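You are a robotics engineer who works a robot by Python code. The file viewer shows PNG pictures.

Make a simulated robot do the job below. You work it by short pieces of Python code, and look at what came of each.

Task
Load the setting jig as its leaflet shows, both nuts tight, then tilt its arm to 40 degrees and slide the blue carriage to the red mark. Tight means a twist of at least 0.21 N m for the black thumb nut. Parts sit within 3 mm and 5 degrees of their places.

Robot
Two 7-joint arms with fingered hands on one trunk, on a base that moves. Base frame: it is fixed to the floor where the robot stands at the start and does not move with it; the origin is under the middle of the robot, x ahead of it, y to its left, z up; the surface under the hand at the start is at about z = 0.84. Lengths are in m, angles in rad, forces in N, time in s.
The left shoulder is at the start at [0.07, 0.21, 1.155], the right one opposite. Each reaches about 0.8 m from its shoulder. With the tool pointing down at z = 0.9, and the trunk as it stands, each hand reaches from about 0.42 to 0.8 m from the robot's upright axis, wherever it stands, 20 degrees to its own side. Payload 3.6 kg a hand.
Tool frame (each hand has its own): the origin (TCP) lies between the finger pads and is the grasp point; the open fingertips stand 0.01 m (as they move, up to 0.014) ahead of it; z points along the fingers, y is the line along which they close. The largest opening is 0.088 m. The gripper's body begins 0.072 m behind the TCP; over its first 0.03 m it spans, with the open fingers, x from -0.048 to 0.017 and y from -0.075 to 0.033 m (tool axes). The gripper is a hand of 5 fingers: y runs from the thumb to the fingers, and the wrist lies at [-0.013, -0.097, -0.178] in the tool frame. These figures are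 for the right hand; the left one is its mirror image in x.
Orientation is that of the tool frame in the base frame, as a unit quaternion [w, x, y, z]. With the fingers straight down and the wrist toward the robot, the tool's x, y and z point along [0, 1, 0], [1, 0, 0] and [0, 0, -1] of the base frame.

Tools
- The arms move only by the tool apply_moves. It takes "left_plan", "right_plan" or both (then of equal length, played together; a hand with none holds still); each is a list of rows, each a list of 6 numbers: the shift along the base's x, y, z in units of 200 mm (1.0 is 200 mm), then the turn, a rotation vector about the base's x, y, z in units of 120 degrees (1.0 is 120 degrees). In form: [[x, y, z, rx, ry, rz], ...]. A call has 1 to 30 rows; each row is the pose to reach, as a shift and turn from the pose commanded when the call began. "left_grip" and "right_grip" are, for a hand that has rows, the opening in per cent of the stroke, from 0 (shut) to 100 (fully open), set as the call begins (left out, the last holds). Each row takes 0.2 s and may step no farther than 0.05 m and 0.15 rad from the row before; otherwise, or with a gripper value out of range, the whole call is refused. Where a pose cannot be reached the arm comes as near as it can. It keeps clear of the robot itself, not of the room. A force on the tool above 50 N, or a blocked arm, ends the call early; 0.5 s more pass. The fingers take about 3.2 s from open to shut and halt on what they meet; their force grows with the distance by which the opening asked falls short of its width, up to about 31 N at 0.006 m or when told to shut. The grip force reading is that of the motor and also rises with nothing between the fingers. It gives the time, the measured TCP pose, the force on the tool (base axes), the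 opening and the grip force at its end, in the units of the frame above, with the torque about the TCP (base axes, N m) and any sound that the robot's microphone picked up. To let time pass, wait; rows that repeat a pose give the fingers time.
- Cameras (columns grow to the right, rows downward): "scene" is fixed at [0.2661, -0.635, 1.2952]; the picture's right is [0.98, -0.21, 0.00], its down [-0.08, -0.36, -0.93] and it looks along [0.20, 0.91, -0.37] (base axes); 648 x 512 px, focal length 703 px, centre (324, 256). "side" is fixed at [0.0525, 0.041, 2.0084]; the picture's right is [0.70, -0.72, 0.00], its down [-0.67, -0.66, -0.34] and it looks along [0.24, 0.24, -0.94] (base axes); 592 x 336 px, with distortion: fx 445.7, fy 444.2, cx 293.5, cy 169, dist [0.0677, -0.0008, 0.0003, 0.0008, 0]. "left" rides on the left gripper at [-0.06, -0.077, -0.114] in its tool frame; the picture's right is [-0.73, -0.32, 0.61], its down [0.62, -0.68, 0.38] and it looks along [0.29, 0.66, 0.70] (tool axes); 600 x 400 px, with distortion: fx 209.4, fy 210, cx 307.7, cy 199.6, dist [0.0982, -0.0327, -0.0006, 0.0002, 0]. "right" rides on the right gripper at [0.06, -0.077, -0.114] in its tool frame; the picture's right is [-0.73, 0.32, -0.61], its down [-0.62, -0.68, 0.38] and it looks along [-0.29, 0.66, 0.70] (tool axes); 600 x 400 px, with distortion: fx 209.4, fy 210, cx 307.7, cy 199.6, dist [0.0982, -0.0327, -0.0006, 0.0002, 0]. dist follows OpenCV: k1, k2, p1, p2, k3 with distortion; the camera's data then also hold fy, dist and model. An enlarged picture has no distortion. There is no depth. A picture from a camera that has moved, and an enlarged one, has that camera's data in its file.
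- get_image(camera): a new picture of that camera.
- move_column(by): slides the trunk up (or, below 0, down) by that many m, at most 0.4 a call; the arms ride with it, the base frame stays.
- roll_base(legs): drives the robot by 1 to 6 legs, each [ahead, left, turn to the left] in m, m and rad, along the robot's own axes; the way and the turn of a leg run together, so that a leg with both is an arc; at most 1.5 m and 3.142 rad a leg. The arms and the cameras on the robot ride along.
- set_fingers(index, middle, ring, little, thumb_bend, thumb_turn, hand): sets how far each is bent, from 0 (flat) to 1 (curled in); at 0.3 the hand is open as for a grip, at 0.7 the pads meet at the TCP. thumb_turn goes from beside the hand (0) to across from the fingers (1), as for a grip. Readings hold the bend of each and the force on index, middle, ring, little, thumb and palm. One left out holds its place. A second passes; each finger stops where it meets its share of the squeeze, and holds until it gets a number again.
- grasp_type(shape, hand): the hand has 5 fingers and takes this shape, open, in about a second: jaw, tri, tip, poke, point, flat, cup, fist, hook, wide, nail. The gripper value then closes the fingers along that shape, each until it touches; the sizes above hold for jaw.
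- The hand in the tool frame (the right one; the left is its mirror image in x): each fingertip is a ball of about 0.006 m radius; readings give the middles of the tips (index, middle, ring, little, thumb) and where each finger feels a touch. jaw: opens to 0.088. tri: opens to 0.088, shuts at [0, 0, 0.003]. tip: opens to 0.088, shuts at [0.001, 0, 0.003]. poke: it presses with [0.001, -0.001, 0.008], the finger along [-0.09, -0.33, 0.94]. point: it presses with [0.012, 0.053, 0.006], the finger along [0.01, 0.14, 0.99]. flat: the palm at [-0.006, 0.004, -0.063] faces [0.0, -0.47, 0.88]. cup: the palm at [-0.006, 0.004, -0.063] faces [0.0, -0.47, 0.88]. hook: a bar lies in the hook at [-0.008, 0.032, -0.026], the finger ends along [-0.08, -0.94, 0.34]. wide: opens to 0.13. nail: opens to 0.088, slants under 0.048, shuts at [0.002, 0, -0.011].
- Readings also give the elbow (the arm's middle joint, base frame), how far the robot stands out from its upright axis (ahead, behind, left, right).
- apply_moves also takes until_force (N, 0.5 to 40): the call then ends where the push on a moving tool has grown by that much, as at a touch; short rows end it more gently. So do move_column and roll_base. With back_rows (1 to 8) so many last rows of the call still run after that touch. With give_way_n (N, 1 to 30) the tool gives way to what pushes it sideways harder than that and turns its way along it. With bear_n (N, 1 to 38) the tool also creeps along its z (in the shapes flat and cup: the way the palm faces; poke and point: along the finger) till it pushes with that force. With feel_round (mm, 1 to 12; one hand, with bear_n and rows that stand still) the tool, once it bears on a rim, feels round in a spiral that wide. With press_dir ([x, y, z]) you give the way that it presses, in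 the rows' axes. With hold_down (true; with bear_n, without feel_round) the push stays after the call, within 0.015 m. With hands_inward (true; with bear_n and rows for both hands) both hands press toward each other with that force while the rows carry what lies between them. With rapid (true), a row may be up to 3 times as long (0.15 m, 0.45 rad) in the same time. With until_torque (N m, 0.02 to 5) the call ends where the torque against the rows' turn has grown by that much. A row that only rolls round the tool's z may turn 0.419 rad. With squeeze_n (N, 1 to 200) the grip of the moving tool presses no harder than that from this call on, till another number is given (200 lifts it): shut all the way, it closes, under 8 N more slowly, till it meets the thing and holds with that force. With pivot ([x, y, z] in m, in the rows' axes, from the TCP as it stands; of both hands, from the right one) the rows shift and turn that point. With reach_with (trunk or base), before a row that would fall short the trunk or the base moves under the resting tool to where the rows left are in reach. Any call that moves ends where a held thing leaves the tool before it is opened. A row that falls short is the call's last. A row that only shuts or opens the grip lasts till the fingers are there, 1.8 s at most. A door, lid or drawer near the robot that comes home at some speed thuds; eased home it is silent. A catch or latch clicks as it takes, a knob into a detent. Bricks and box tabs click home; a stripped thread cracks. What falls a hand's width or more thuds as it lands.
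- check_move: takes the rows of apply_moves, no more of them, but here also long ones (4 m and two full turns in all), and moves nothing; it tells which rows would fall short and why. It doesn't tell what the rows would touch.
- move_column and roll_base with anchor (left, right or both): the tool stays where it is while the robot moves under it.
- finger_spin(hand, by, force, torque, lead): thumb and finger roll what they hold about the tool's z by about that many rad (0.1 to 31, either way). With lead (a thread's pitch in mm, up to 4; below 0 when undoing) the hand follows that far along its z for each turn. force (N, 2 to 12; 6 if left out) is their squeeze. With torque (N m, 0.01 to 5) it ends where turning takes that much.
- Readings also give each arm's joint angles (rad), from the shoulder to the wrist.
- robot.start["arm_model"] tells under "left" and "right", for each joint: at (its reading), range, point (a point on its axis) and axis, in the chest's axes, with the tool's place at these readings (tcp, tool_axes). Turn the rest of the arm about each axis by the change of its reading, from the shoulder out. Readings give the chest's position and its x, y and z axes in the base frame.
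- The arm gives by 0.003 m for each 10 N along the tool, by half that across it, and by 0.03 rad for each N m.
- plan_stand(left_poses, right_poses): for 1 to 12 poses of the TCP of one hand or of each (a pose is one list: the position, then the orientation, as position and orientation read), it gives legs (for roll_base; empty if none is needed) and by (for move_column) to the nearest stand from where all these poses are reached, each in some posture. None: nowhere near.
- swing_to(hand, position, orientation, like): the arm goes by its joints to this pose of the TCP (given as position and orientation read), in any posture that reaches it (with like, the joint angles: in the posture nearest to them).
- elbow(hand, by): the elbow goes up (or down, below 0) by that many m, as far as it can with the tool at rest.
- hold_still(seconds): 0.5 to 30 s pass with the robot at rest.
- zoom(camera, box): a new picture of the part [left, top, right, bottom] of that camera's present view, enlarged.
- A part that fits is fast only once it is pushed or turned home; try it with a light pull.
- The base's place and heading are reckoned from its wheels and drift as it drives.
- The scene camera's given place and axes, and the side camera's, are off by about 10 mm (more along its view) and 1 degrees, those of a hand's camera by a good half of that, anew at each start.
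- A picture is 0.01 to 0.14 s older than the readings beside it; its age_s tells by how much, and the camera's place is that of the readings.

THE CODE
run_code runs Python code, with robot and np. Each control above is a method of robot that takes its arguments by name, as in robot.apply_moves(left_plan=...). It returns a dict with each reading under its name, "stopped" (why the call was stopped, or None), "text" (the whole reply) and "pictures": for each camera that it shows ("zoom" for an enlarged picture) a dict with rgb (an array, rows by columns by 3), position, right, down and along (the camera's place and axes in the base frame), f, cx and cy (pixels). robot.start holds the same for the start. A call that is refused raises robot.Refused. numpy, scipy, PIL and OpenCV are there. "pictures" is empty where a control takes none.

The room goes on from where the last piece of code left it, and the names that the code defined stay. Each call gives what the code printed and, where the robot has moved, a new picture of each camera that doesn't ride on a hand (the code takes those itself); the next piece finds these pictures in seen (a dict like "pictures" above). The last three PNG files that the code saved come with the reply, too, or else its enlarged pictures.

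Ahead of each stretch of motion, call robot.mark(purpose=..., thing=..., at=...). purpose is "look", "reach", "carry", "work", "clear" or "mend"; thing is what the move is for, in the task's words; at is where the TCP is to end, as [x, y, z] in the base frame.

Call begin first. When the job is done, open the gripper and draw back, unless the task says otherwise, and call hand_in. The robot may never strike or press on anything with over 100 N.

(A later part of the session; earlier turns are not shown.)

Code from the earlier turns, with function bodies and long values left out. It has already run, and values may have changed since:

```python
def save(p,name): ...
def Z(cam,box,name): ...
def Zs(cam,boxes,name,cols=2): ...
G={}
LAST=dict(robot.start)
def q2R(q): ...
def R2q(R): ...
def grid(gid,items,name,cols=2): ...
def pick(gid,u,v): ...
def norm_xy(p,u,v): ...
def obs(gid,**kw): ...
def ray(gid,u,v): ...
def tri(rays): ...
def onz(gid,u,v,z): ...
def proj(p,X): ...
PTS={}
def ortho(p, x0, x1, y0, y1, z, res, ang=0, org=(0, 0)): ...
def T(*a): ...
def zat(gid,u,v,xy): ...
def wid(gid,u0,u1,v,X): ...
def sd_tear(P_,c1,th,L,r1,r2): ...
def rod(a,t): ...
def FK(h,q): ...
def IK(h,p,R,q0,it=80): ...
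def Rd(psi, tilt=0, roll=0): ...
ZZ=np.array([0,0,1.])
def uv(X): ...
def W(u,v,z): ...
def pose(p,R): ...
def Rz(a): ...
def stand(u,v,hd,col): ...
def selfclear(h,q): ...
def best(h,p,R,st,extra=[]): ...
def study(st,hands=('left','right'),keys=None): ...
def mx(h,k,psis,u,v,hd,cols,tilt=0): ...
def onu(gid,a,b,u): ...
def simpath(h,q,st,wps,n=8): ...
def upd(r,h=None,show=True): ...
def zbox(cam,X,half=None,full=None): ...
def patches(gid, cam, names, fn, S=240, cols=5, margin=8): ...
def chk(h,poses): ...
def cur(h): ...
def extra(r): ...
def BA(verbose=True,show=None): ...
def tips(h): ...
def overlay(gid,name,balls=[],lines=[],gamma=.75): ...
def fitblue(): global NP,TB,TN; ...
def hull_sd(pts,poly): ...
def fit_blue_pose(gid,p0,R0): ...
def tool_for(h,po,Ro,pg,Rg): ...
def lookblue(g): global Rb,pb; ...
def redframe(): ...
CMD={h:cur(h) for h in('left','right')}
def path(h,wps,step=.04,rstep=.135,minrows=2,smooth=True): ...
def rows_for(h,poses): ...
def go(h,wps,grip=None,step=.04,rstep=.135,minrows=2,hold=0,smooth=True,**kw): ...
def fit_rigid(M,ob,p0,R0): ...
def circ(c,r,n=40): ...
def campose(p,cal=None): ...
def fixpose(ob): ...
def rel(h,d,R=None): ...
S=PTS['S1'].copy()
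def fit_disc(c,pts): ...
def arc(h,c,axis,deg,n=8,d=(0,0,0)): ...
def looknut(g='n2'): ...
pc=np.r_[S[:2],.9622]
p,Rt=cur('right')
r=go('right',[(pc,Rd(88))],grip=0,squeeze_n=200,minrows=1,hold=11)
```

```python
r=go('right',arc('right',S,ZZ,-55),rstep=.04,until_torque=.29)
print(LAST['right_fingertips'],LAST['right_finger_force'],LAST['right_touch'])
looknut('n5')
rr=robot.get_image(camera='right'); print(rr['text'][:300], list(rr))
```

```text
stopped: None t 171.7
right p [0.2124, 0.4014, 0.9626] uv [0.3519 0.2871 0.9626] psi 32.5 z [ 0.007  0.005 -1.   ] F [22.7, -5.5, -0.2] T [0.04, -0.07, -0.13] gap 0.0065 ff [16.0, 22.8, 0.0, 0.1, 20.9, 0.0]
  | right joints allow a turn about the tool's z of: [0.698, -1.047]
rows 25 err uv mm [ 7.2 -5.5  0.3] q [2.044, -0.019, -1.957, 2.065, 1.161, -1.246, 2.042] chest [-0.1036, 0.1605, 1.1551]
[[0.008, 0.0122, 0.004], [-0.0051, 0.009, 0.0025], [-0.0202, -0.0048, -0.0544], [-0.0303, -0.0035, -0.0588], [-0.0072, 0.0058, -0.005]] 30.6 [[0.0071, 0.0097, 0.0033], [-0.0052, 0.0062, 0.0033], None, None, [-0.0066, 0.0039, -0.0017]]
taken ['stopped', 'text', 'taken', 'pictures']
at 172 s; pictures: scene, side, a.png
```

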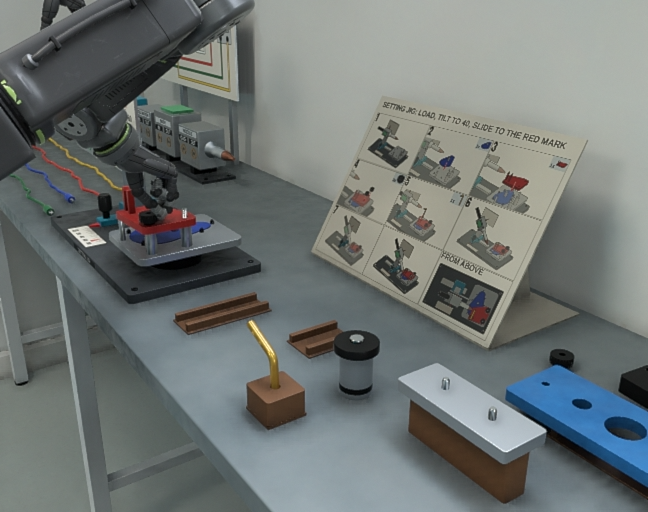

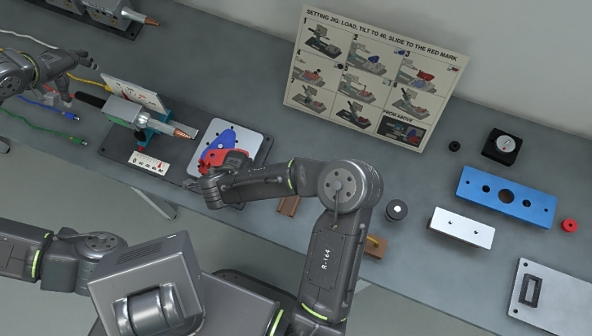

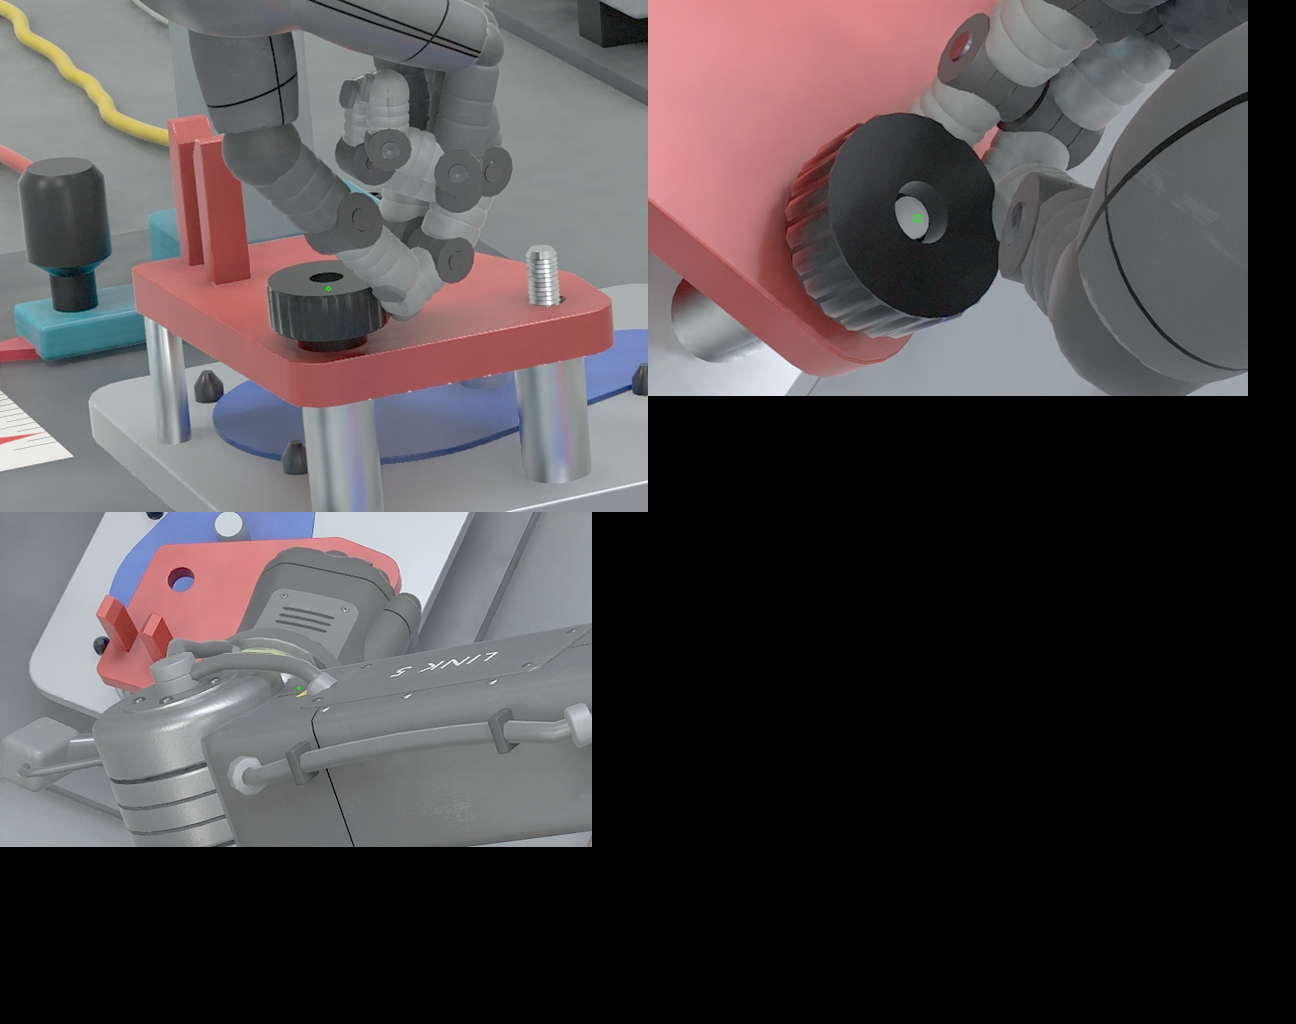

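```python
CMD['right']=(np.r_[S[:2],.9623],Rd(33))
robot.mark(purpose='mend',thing='black thumb nut',at=[S[0],S[1],.979])
r=go('right',[(np.r_[S[:2],.979],Rd(33))],grip=55,minrows=7)
print(LAST['right_fingertips'])
r=upd(robot.grasp_type(shape='jaw',hand='right'),'right'); print(LAST['right_fingertips'])
looknut('n5')
```

```text
stopped: None t 173.4
right p [0.2026, 0.4029, 0.9787] uv [0.3434 0.2923 0.9787] psi 33.3 z [-0.001  0.003 -1.   ] F [-0.5, 0.0, 0.3] T [0.0, 0.01, -0.01] gap 0.0485 ff [0.0, 0.0, 0.0, 0.0, 0.0, 0.0]
  | right joints allow a turn about the tool's z of: [0.698, -1.047]
rows 7 err uv mm [-1.4 -0.4 -0.3] q [2.063, -0.005, -1.92, 2.063, 1.206, -1.246, 2.004] chest [-0.1094, 0.1606, 1.1555]
[[0.0076, 0.0295, 0.0037], [-0.0067, 0.0306, 0.0027], [-0.021, -0.0064, -0.0469], [-0.0314, -0.0074, -0.0518], [0.0005, -0.0309, 0.0014]]
stopped: None t 174.3
right p [0.2022, 0.4031, 0.9787] uv [0.3431 0.2926 0.9787] psi 33.3 z [-0.001  0.003 -1.   ] F [0.3, 0.1, 0.0] T [-0.01, 0.0, -0.03] gap 0.0819 ff [0.1, 0.0, 0.0, 0.0, 0.0, 0.0]
[[0.0045, 0.0465, 0.0024], [-0.0085, 0.0491, 0.0023], [-0.0237, 0.0432, 0.0021], [-0.0356, 0.0395, -0.0122], [0.0001, -0.0503, 0.0012]]
at 174 s; pictures: scene, side, a.png
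```

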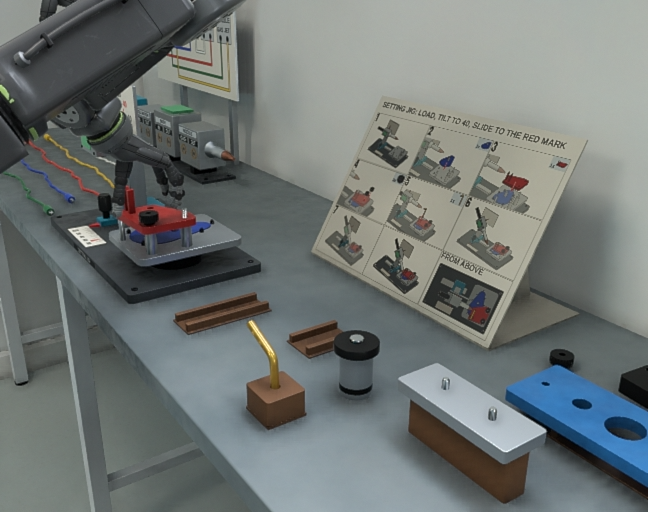

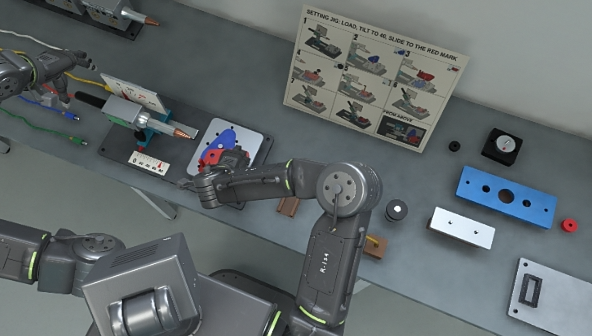

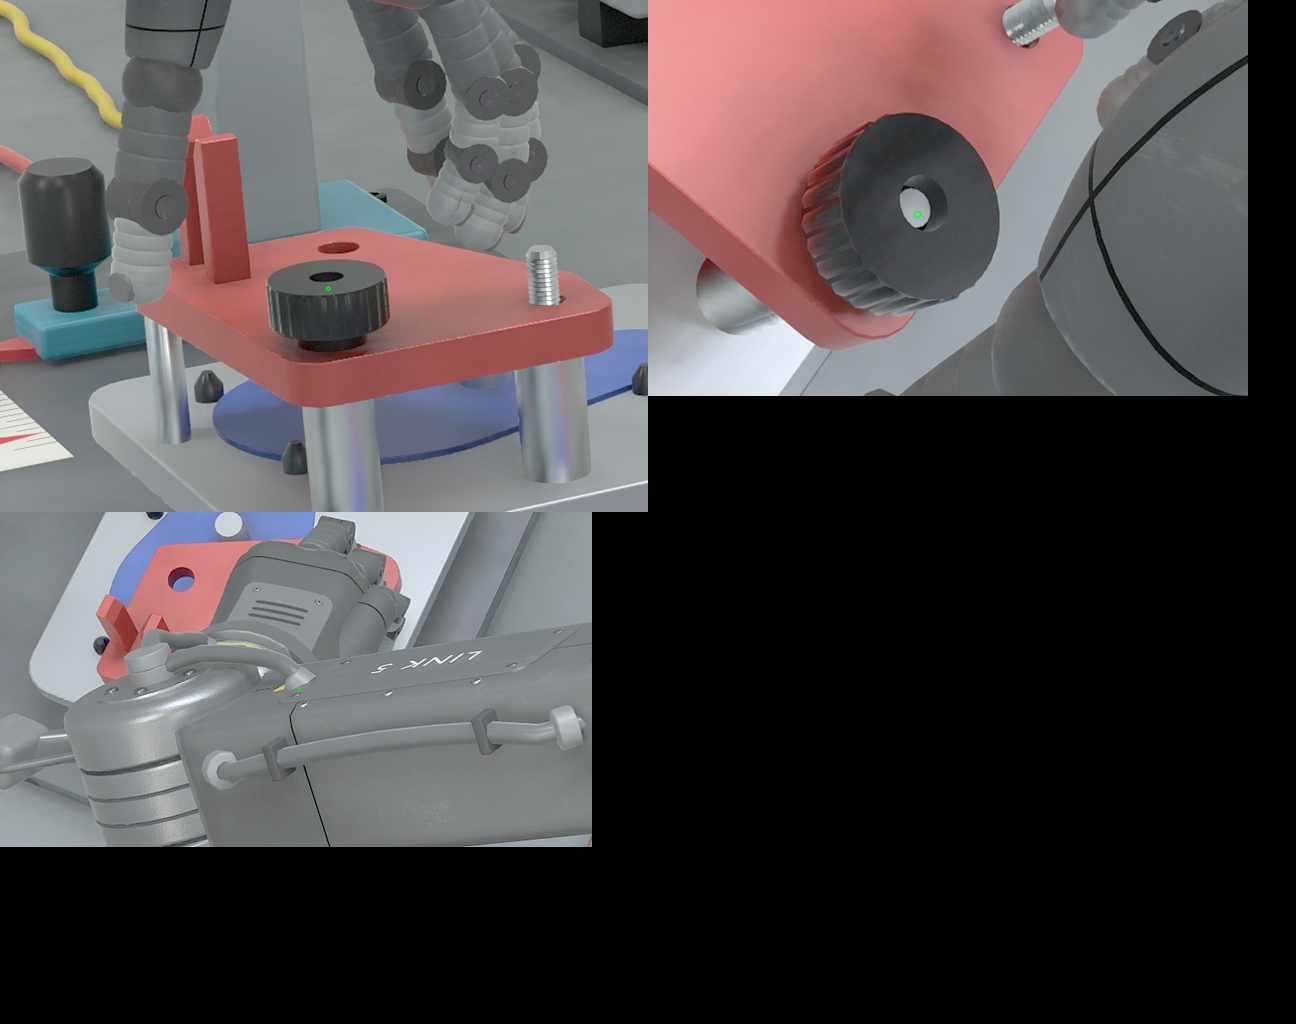

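```python
def tq(h='right'):
    p,R=cur(h); F=np.array(LAST[h+'_contact_force']); t=LAST[h+'_wrist_torque'][2]+np.cross(p-S,F)[2]
    print('torque about stud %.3f'%t,'F tool',R.T@F,'nut in tool',np.round(1000*R.T@(S-p),1),'tips',np.round(1000*np.array(LAST[h+'_fingertips'])).tolist(),'ff',LAST[h+'_finger forces']); return t
R=Rd(82); pc=np.r_[S[:2],.9612]+R[:,0]*.008
robot.mark(purpose='work',thing='black thumb nut',at=pc.tolist())
r=go('right',[(pc+[0,0,.012],Rd(68)),(pc,R)],grip=46,step=.005)
r=go('right',[(pc,R)],grip=0,squeeze_n=200,minrows=1,hold=5); tq()
looknut('n5')
```

```text
stopped: None t 176.5
right p [0.196, 0.4056, 0.9613] uv [0.3384 0.2974 0.9613] psi 81.6 z [ 0.002  0.002 -1.   ] F [0.1, 0.5, -0.9] T [0.01, 0.01, -0.04] gap 0.0396 ff [0.0, 0.1, 0.0, 0.0, 0.1, 0.0]
  | right joints allow a turn about the tool's z of: [1.571, -0.175]
rows 8 err uv mm [0.4 0.5 0.1] q [2.018, 0.188, -2.014, 2.093, 1.117, -0.667, 1.18] chest [-0.1091, 0.1604, 1.1541]
stopped: None t 178.5
right p [0.194, 0.4093, 0.9609] uv [0.338  0.3016 0.9609] psi 82.3 z [-0.002  0.004 -1.   ] F [-4.3, 11.6, 0.5] T [0.03, -0.01, 0.13] gap 0.0102 ff [0.0, 8.1, 4.3, 0.1, 0.0, 0.0]
  | right joints allow a turn about the tool's z of: [1.571, -0.175]
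rows 6 err uv mm [-0.   4.7 -0.3] q [2.016, 0.188, -2.016, 2.087, 1.122, -0.656, 1.171] chest [-0.1101, 0.1635, 1.1531]
torque about stud 0.040 F tool [ 5.813  10.923  -0.4447] nut in tool [-10.4  -4.1  -0.8] tips [[5.0, 7.0, 3.0], [-9.0, 16.0, 4.0], [-24.0, 9.0, -0.0], [-36.0, 7.0, -10.0], [8.0, 4.0, -4.0]] ff [0.0, 8.1, 4.3, 0.1, 0.0, 0.0]
at 178 s; pictures: scene, side, a.png
```

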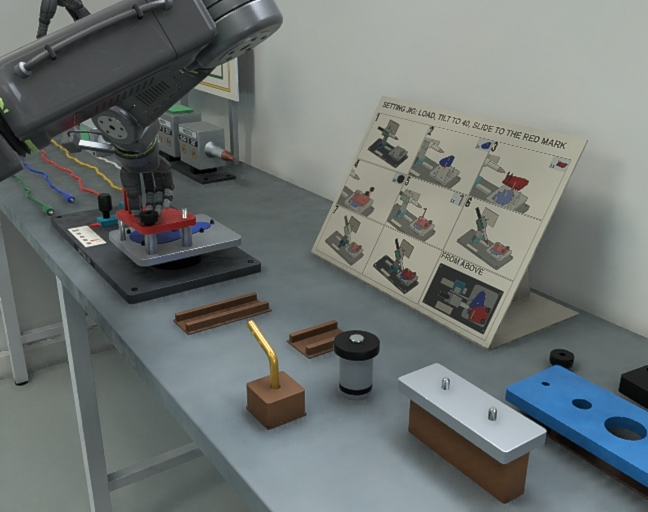

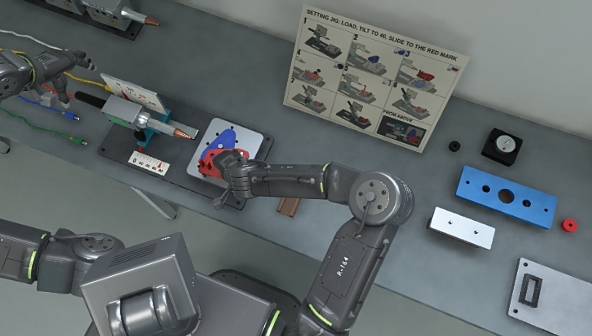

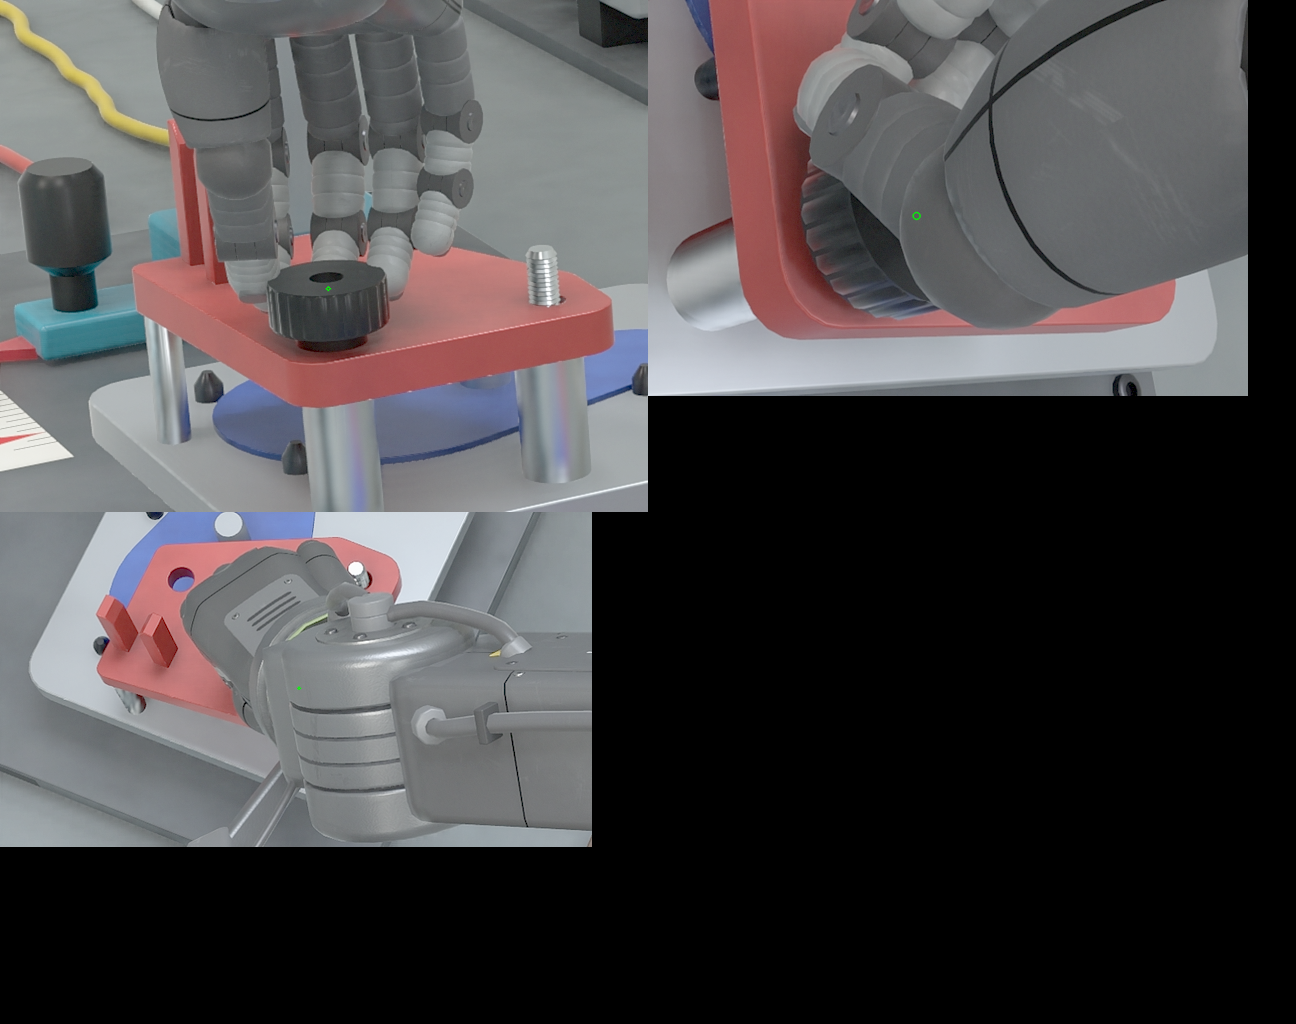

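```python
CMD['right']=(pc,Rd(82))
def sidepose(psi,roll=52,back=0,z=.9595):
    R=Rd(psi,0,roll); return np.r_[S[:2],z]-R[:,2]*(.001+back),R
p,R=sidepose(40); print(R)
ST=(np.array([-.1087,.161,1.1545]),Rz(.397))
for s_ in ('S1','S2'):
    S=PTS[s_].copy(); q=np.array(LAST['right_joint angles'])
    for a in (55,40,25,10,-5):
        p,R=sidepose(a); q,e,m=IK('right',ST[1].T@(p-ST[0]),ST[1].T@R,q); print(s_,a,np.round(q,2),round(e,4),round(m,2),round(selfclear('right',q),3),uv(ST[0]+ST[1]@FK('right',q)[3][3]))
S=PTS['S1'].copy()
print(robot.check_move(right_plan=rows_for('right',[(pc+[0,0,.03],Rd(82)),sidepose(42,52,.03),sidepose(42),sidepose(20),sidepose(0)]))['text'])
KN=[G['n5']['ps'][0]]
```

```text
[[-0.3957  0.766  -0.5065]
 [ 0.4716  0.6428  0.6037]
 [ 0.788   0.     -0.6157]]
S1 55 [ 1.22  0.6  -1.51  2.08  1.09 -0.54  1.32] 0.0 0.43 0.122 [ 0.2831 -0.1714  1.063 ]
S1 40 [ 0.95  0.56 -1.29  2.23  0.62 -0.86  1.68] 0.0 0.29 0.114 [ 0.257  -0.1618  1.0007]
S1 25 [ 0.88  0.49 -1.3   2.32  0.29 -1.15  1.98] 0.0 0.19 0.104 [ 0.2533 -0.1407  0.9789]
S1 10 [ 0.18  0.03 -0.86  2.35 -0.15 -1.41  1.42] 0.0074 0.0 -0.002 [ 0.1045 -0.0078  0.8558]
S1 -5 [-0.16 -0.29 -0.86  2.31 -0.63 -1.33  1.26] 0.0 0.09 -0.055 [0.0023 0.089  0.8681]
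S2 55 [ 1.25  0.55 -1.49  1.86  1.42 -0.51  0.98] 0.0 0.66 0.117 [ 0.2935 -0.1572  1.0705]
S2 40 [ 1.05  0.54 -1.31  2.02  0.8  -0.73  1.54] 0.0 0.49 0.114 [ 0.2732 -0.1567  1.0223]
S2 25 [ 0.9   0.48 -1.22  2.14  0.42 -1.02  1.86] 0.0 0.37 0.104 [ 0.2601 -0.1379  0.9861]
S2 10 [ 0.87  0.38 -1.27  2.19  0.15 -1.32  2.1 ] 0.0 0.09 0.091 [ 0.2613 -0.109   0.9708]
S2 -5 [ 0.07 -0.26 -0.74  2.18 -0.47 -1.36  1.33] 0.0 0.05 -0.055 [0.0713 0.0767 0.8653]
right hand would fall short: row 5 (row 5: joint 6, 7 at its end (1 is at the shoulder); short by 0.002 m and 0.14 rad; the last pose is in reach with the trunk moved by -0.05 m; with reach_with the robot looks for a place from which the rows are in reach)
right fingertips at the last pose, as now bent (base frame): [[0.211, 0.409, 0.963], [0.219, 0.399, 0.951], [0.213, 0.388, 0.942], [0.212, 0.373, 0.938], [0.207, 0.405, 0.969]]
at 178 s; pictures: scene, side
```

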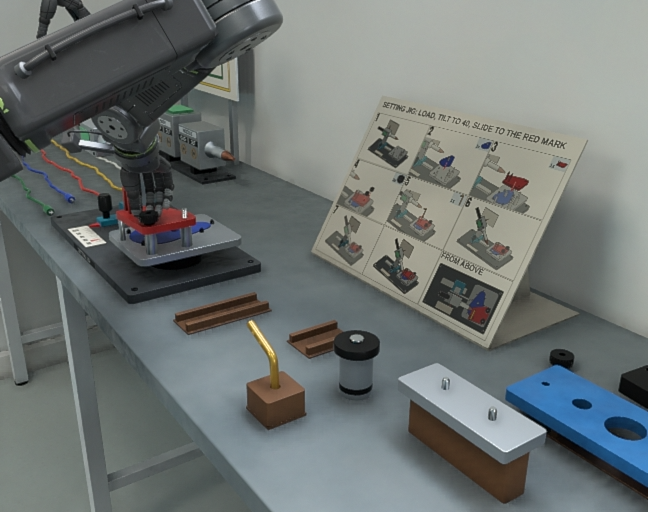

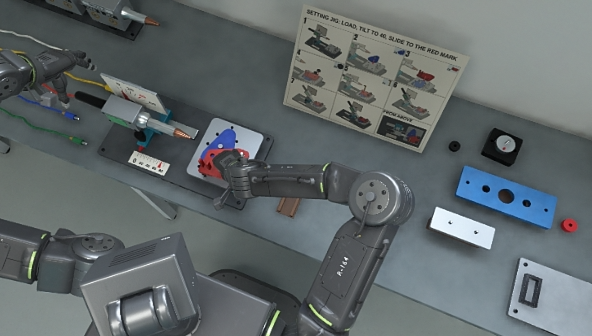

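```python
for s_ in ('S1','S2'):
    S=PTS[s_].copy(); q=np.array(LAST['right_joint angles'])
    for a in (95,110,125,140,155,170):
        p,R=sidepose(a,-48); q,e,m=IK('right',ST[1].T@(p-ST[0]),ST[1].T@R,q); print(s_,a,np.round(q,2),round(e,4),round(m,2),round(selfclear('right',q),3),uv(ST[0]+ST[1]@FK('right',q)[3][3]),'cam',uv(p+R@[.06,-.077,-.114]))
S=PTS['S1'].copy()
print(robot.check_move(right_plan=rows_for('right',[(pc+[0,0,.03],Rd(82)),sidepose(150,-48,.03),sidepose(150,-48),sidepose(125,-48),sidepose(100,-48)]))['text'])
```

```text
S1 95 [ 2.11 -0.17 -2.11  2.23  0.63 -1.27  1.26] 0.0 0.15 0.032 [0.2931 0.0553 1.2951] cam [0.2017 0.2581 0.9919]
S1 110 [ 1.81  0.13 -1.99  2.3   0.39 -1.2   0.8 ] 0.0 0.21 0.068 [ 0.3316 -0.0343  1.2159] cam [0.2155 0.2222 0.9919]
S1 125 [ 1.46  0.38 -1.73  2.31  0.41 -1.    0.2 ] 0.0 0.2 0.096 [ 0.3232 -0.1082  1.1174] cam [0.2382 0.1911 0.9919]
S1 140 [ 1.32  0.49 -1.58  2.26  0.7  -0.76 -0.32] 0.0 0.26 0.113 [ 0.3047 -0.1417  1.0838] cam [0.2681 0.167  0.9919]
S1 155 [ 1.28  0.54 -1.51  2.15  1.22 -0.63 -0.95] 0.0 0.36 0.117 [ 0.2971 -0.1544  1.0778] cam [0.3033 0.1514 0.9919]
S1 170 [ 1.17  0.51 -1.35  2.01  1.68 -0.8  -1.57] 0.0 0.5 0.112 [ 0.2915 -0.1468  1.0506] cam [0.3413 0.1455 0.9919]
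S2 95 [ 1.91  0.01 -2.05  2.09  0.54 -1.22  0.97] 0.0 0.2 0.06 [0.3236 0.0013 1.2447] cam [0.2593 0.2581 0.9919]
S2 110 [ 1.58  0.27 -1.81  2.15  0.41 -1.1   0.44] 0.0 0.31 0.093 [ 0.3329 -0.0773  1.1512] cam [0.2732 0.2223 0.9919]
S2 125 [ 1.37  0.42 -1.61  2.14  0.55 -0.88 -0.05] 0.0 0.38 0.106 [ 0.3157 -0.1203  1.0955] cam [0.2959 0.1912 0.9919]
S2 140 [ 1.3   0.49 -1.51  2.06  0.93 -0.67 -0.59] 0.0 0.45 0.112 [ 0.3042 -0.141   1.0809] cam [0.3258 0.167  0.9919]
S2 155 [ 1.26  0.5  -1.44  1.94  1.48 -0.66 -1.27] 0.0 0.57 0.113 [ 0.2998 -0.1449  1.0718] cam [0.361  0.1515 0.9919]
S2 170 [ 1.14  0.44 -1.26  1.78  1.8  -0.92 -1.77] 0.0 0.49 0.105 [ 0.2968 -0.1277  1.043 ] cam [0.399  0.1455 0.9919]
every row is in reach
right fingertips at the last pose, as now bent (base frame): [[0.201, 0.41, 0.955], [0.209, 0.42, 0.966], [0.217, 0.415, 0.978], [0.218, 0.415, 0.994], [0.194, 0.405, 0.957]]
at 178 s; pictures: scene, side
```

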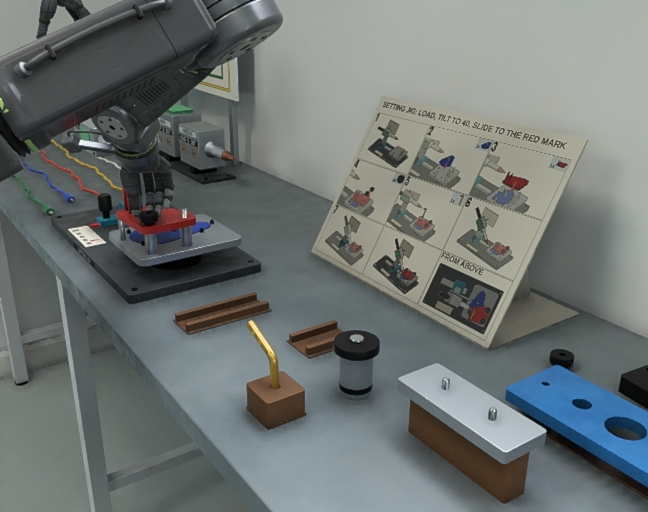

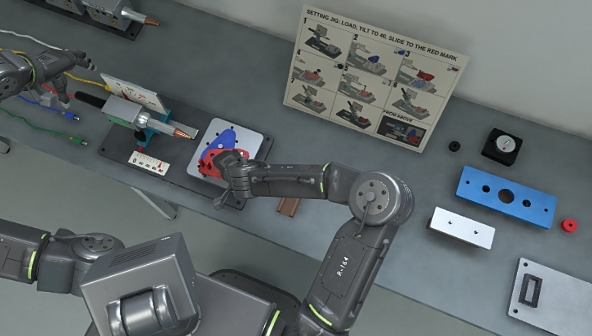

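```python
p1,R1=sidepose(158,-50)
robot.mark(purpose='mend',thing='black thumb nut',at=p1.tolist())
r=go('right',[(pc+[0,0,.018]+Rd(82)[:,0]*.002,Rd(82)),(p1-R1[:,2]*.04+[0,0,.008],R1)],grip=50,step=.007)
r=upd(robot.grasp_type(shape='tip',hand='right'),'right')
r=go('right',[(p1-R1[:,2]*.02+[0,0,.001],R1),(p1,R1)],grip=46,step=.006,hold=1); tq(); print(LAST['right_elbow'])
looknut('n5'); KN.append(G['n5']['ps'][0])
```

```text
stopped: None t 182.2
right p [0.1924, 0.3735, 0.994] uv [0.3226 0.2692 0.994 ] psi 158.0 z [ 0.287  0.71  -0.643] F [-0.4, -0.4, 0.3] T [0.01, 0.0, 0.02] gap 0.0446 ff [0.1, 0.0, 0.1, 0.1, 0.0, 0.0]
  | right joints allow a turn about the tool's z of: [2.443, -1.571]
rows 16 err uv mm [-0.1 -1.3  0.1] q [2.025, 0.487, -2.166, 2.281, 0.223, -0.07, 0.372] chest [-0.109, 0.1606, 1.1544]
stopped: None t 183.1
right p [0.1923, 0.3734, 0.994] uv [0.3224 0.2691 0.994 ] psi 158.0 z [ 0.284  0.71  -0.644] F [-0.7, -0.7, 0.1] T [0.03, -0.02, 0.0] gap 0.0792 ff [0.1, 0.1, 0.0, 0.0, 0.0, 0.1]
stopped: None t 185.4
right p [0.2023, 0.404, 0.9612] uv [0.3436 0.2934 0.9612] psi 158.0 z [ 0.284  0.71  -0.644] F [-0.7, -0.7, -0.5] T [0.0, 0.0, -0.01] gap 0.0389 ff [0.1, 0.0, 0.0, 0.0, 0.0, 0.0]
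  | right joints allow a turn about the tool's z of: [2.618, -1.222]
rows 10 err uv mm [-0.8  1.2  1.1] q [1.894, 0.407, -2.149, 2.147, 0.19, -0.068, 0.342] chest [-0.109, 0.1608, 1.1544]
torque about stud -0.009 F tool [ 0.97    0.3862 -0.374 ] nut in tool [-0.7 -1.4 -0. ] tips [[0.0, 26.0, 4.0], [-7.0, -3.0, -40.0], [-22.0, -6.0, -46.0], [-30.0, -8.0, -52.0], [-0.0, -26.0, 2.0]] ff [0.1, 0.0, 0.0, 0.0, 0.0, 0.0]
[0.3311, 0.0096, 1.2324]
at 185 s; pictures: scene, side, a.png
```

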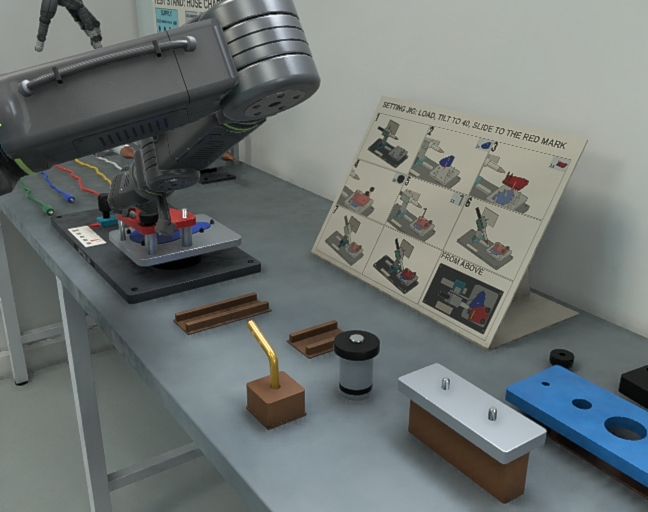

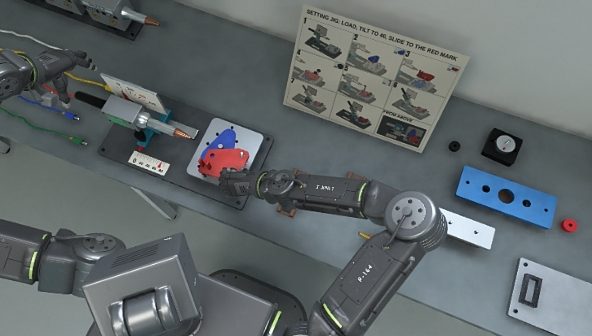

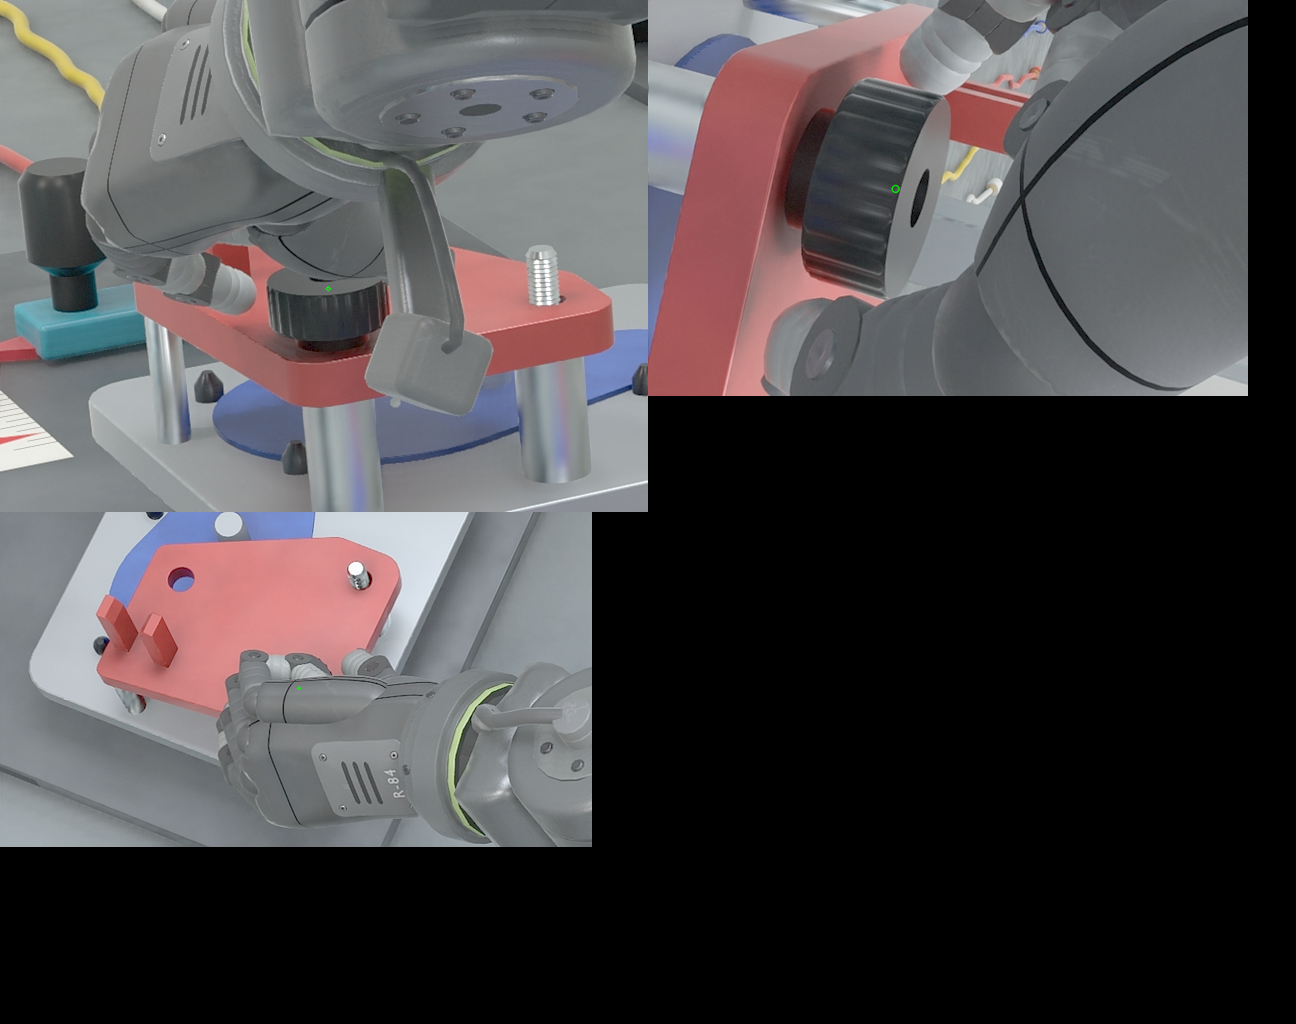

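```python
robot.mark(purpose='work',thing='black thumb nut',at=p1.tolist())
p1=p1-R1[:,2]*.0007
r=go('right',[(p1-[0,0,.0007],R1)],grip=0,squeeze_n=24,minrows=1,hold=4); tq(); print(LAST['right_touch'])
looknut('n6'); A=G['n6']['ps']
if min(LAST['right_finger forces'][0],LAST['right_finger forces'][4])>8:
    r=go('right',arc('right',S,ZZ,-15),rstep=.04,until_torque=.28); tq(); print(LAST['right_touch'])
looknut('n7'); B=G['n7']['ps']
def gam(x,g=.5): return (255*(x/255.)**g).astype(np.uint8)
save(gam(np.vstack([G['n6']['im'][:512],G['n7']['im'][:512]])),'a.png')
```

```text
stopped: None t 187.0
right p [0.2034, 0.4017, 0.9605] uv [0.3437 0.2909 0.9605] psi 158.0 z [ 0.284  0.71  -0.644] F [-1.1, 0.8, -0.4] T [0.01, 0.03, 0.03] gap 0.0186 ff [23.7, 0.0, 0.0, 0.0, 23.2, 0.0]
  | right joints allow a turn about the tool's z of: [2.618, -1.222]
rows 5 err uv mm [-0.3 -0.9  0.6] q [1.89, 0.41, -2.15, 2.149, 0.187, -0.066, 0.34] chest [-0.1091, 0.161, 1.1544]
torque about stud 0.027 F tool [0.0955 1.3183 0.5128] nut in tool [-2.3  0.5  0.9] tips [[0.0, 16.0, 3.0], [-7.0, -2.0, -45.0], [-21.0, -6.0, -51.0], [-30.0, -6.0, -54.0], [-0.0, -19.0, 2.0]] ff [23.7, 0.0, 0.0, 0.0, 23.2, 0.0]
[[0.0014, 0.0145, 0.004], None, None, None, [0.0003, -0.0137, 0.0021]]
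stopped: stopped in row 8 (right hand): the torque grew by the amount asked; the commanded pose is now the measured one t 189.8
right p [0.2018, 0.4033, 0.96] uv [0.3428 0.293  0.96  ] psi 145.7 z [ 0.426  0.632 -0.647] F [-2.4, 2.0, 0.0] T [-0.03, 0.08, 0.28] gap 0.0171 ff [25.7, 0.0, 0.0, 0.0, 23.2, 0.0]
  | right joints allow a turn about the tool's z of: [2.443, -1.047]
  | stopped in row 8 (right hand): the torque grew by the amount asked; the commanded pose is now the measured one
rows 8 err uv mm [-0.7  1.2 -0.1] q [1.834, 0.405, -2.084, 2.246, 0.227, -0.387, 0.403] chest [-0.1084, 0.1612, 1.1557]
torque about stud 0.275 F tool [-0.1795  3.1095  0.2431] nut in tool [-2.3 -1.3  0.1] tips [[-0.0, 16.0, 3.0], [-7.0, -2.0, -50.0], [-21.0, -4.0, -54.0], [-32.0, -6.0, -59.0], [-1.0, -19.0, 3.0]] ff [25.7, 0.0, 0.0, 0.0, 23.2, 0.0]
[[0.0005, 0.0126, 0.0046], None, None, None, [-0.0012, -0.0149, 0.0025]]
at 190 s; pictures: scene, side, a.png
```

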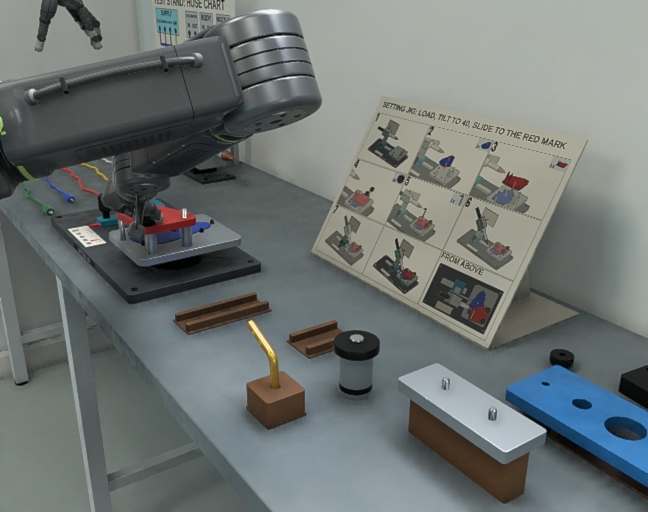

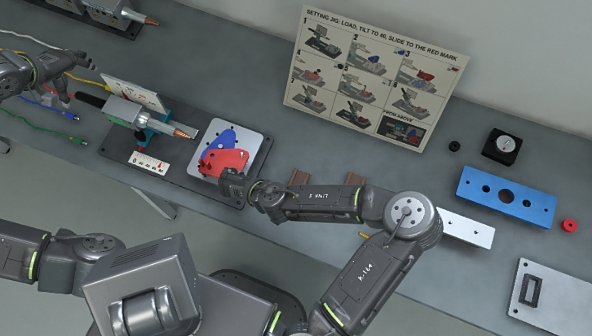

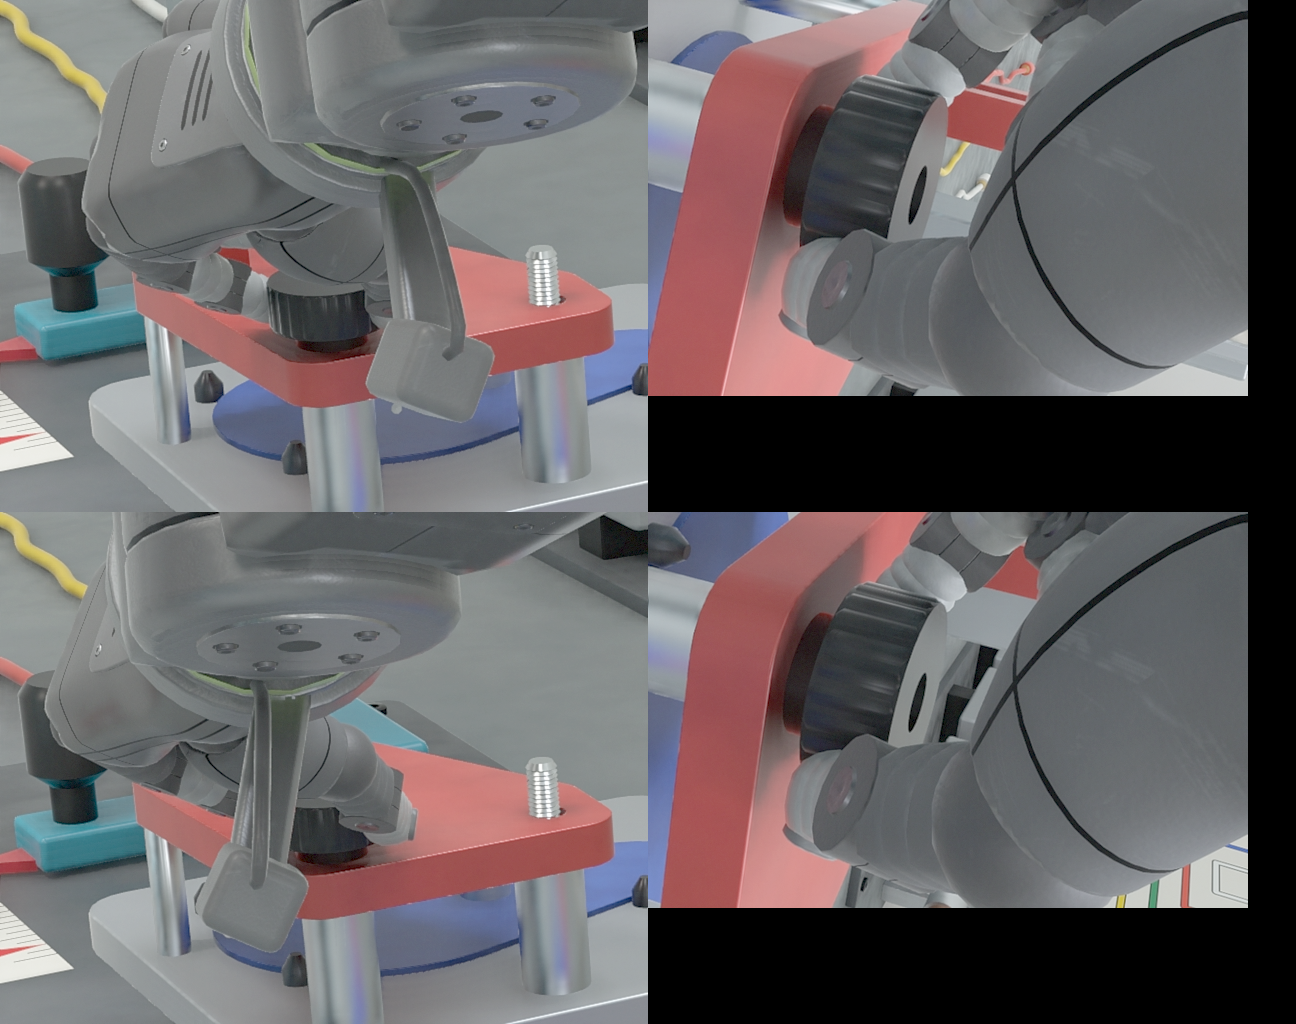

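```python
r=go('right',arc('right',S,ZZ,-4,n=2),rstep=.03,hold=3); tq(); print(r.get('right_mean force'))
looknut('n7')
```

```text
stopped: None t 191.2
right p [0.2015, 0.4034, 0.9599] uv [0.3426 0.2932 0.9599] psi 142.0 z [ 0.467  0.603 -0.647] F [-1.2, 2.7, 0.2] T [0.0, 0.06, 0.36] gap 0.0168 ff [26.4, 0.1, 0.0, 0.0, 24.4, 0.1]
  | right joints allow a turn about the tool's z of: [2.443, -1.047]
rows 7 err uv mm [-0.3  0.1 -0.1] q [1.813, 0.394, -2.063, 2.271, 0.232, -0.492, 0.426] chest [-0.1084, 0.1614, 1.1557]
torque about stud 0.353 F tool [-1.0422  2.6087  0.9372] nut in tool [-2.5 -1.5  0.2] tips [[-0.0, 15.0, 3.0], [-7.0, -2.0, -50.0], [-21.0, -4.0, -54.0], [-32.0, -6.0, -59.0], [-1.0, -19.0, 3.0]] ff [26.4, 0.1, 0.0, 0.0, 24.4, 0.1]
[-1.35, 1.38, 0.18]
at 191 s; pictures: scene, side, a.png
```

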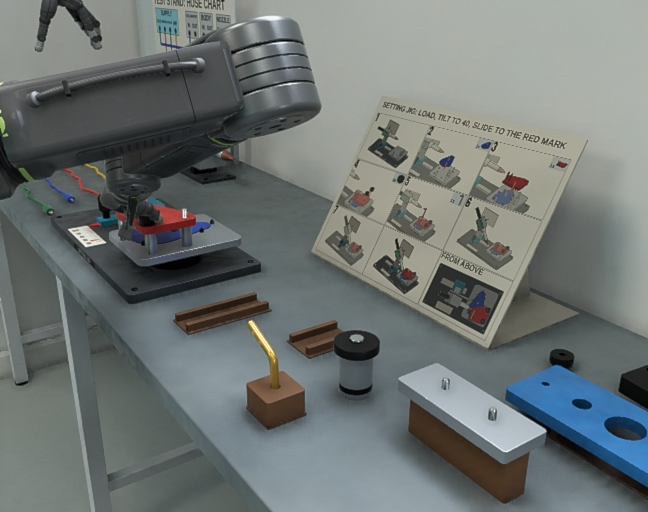

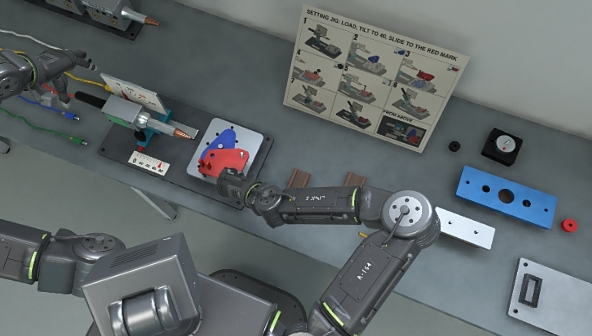

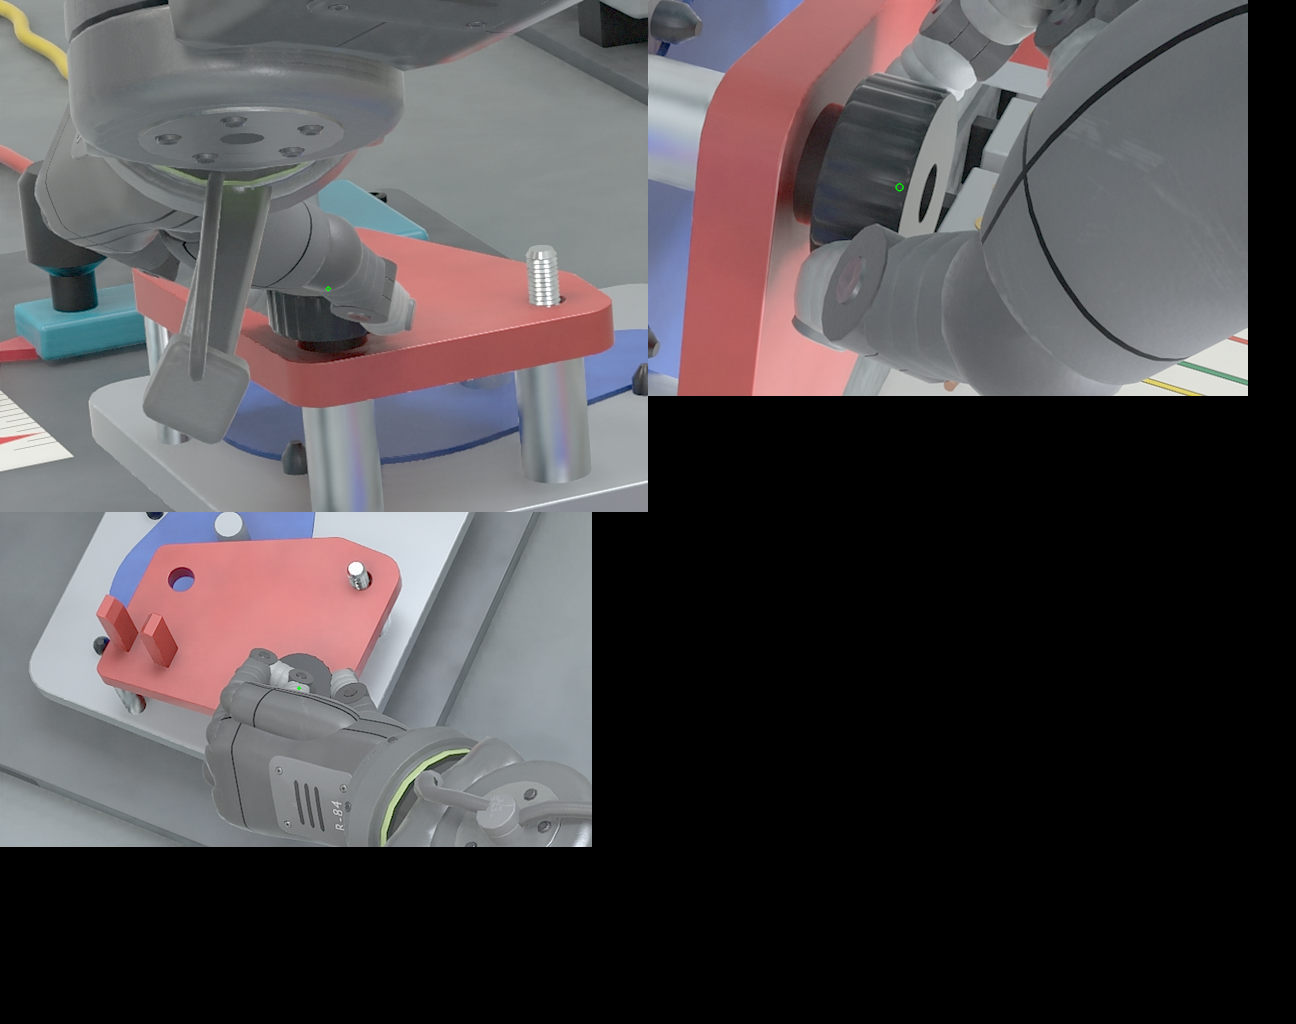

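```python
n2=PTS['nut2'].copy(); p,R=CMD['right']
wps=[(p-R[:,2]*.025+[0,0,.012],R),(W(.40,.12,1.02),Rd(95,0,-22)),(W(.56,-.10,1.0),Rd(42)),(np.r_[n2[:2],.915],Rd(12))]
t=robot.check_move(right_plan=rows_for('right',wps+[(np.r_[n2[:2],.854],Rd(12))]))['text']; print(t)
robot.mark(purpose='clear',thing='black thumb nut',at=wps[0][0].tolist())
r=upd(robot.apply_moves(right_plan=[[0]*6],right_grip=48),'right')
if 'every row' in t:
    robot.mark(purpose='reach',thing='black thumb nut',at=[n2[0],n2[1],.854])
    r=go('right',wps,step=.044,rstep=.14); print(LAST['right_elbow'])
    f=patches('r6','right',['nut2','dial','bs','bm'],'a.png'); save(f,'b.png')
```

```text
every row is in reach
right fingertips at the last pose, as now bent (base frame): [[0.73, 0.066, 0.851], [0.715, 0.056, 0.904], [0.716, 0.042, 0.909], [0.717, 0.032, 0.913], [0.696, 0.058, 0.851]]
stopped: None t 192.7
right p [0.2022, 0.4028, 0.9596] uv [0.343  0.2924 0.9596] psi 141.2 z [ 0.477  0.596 -0.645] F [0.2, 0.3, -0.4] T [0.0, -0.01, 0.0] gap 0.0432 ff [0.0, 0.1, 0.0, 0.1, 0.0, 0.0]
stopped: None t 198.1
right p [0.7155, 0.0645, 0.915] uv [ 0.6842 -0.219   0.915 ] psi 11.8 z [-0.007 -0.002 -1.   ] F [-0.5, -0.7, 0.2] T [0.04, 0.02, 0.01] gap 0.0434 ff [0.0, 0.0, 0.0, 0.0, 0.0, 0.0]
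  | right joints allow a turn about the tool's z of: [0.698, -0.175]
rows 20 err uv mm [1.6 0.7 0. ] q [1.587, 0.581, -2.012, 0.56, 1.838, -0.723, 0.188] chest [-0.1083, 0.1601, 1.1544]
[0.3419, -0.0374, 1.144]
at 198 s; pictures: scene, side, a.png, b.png
```

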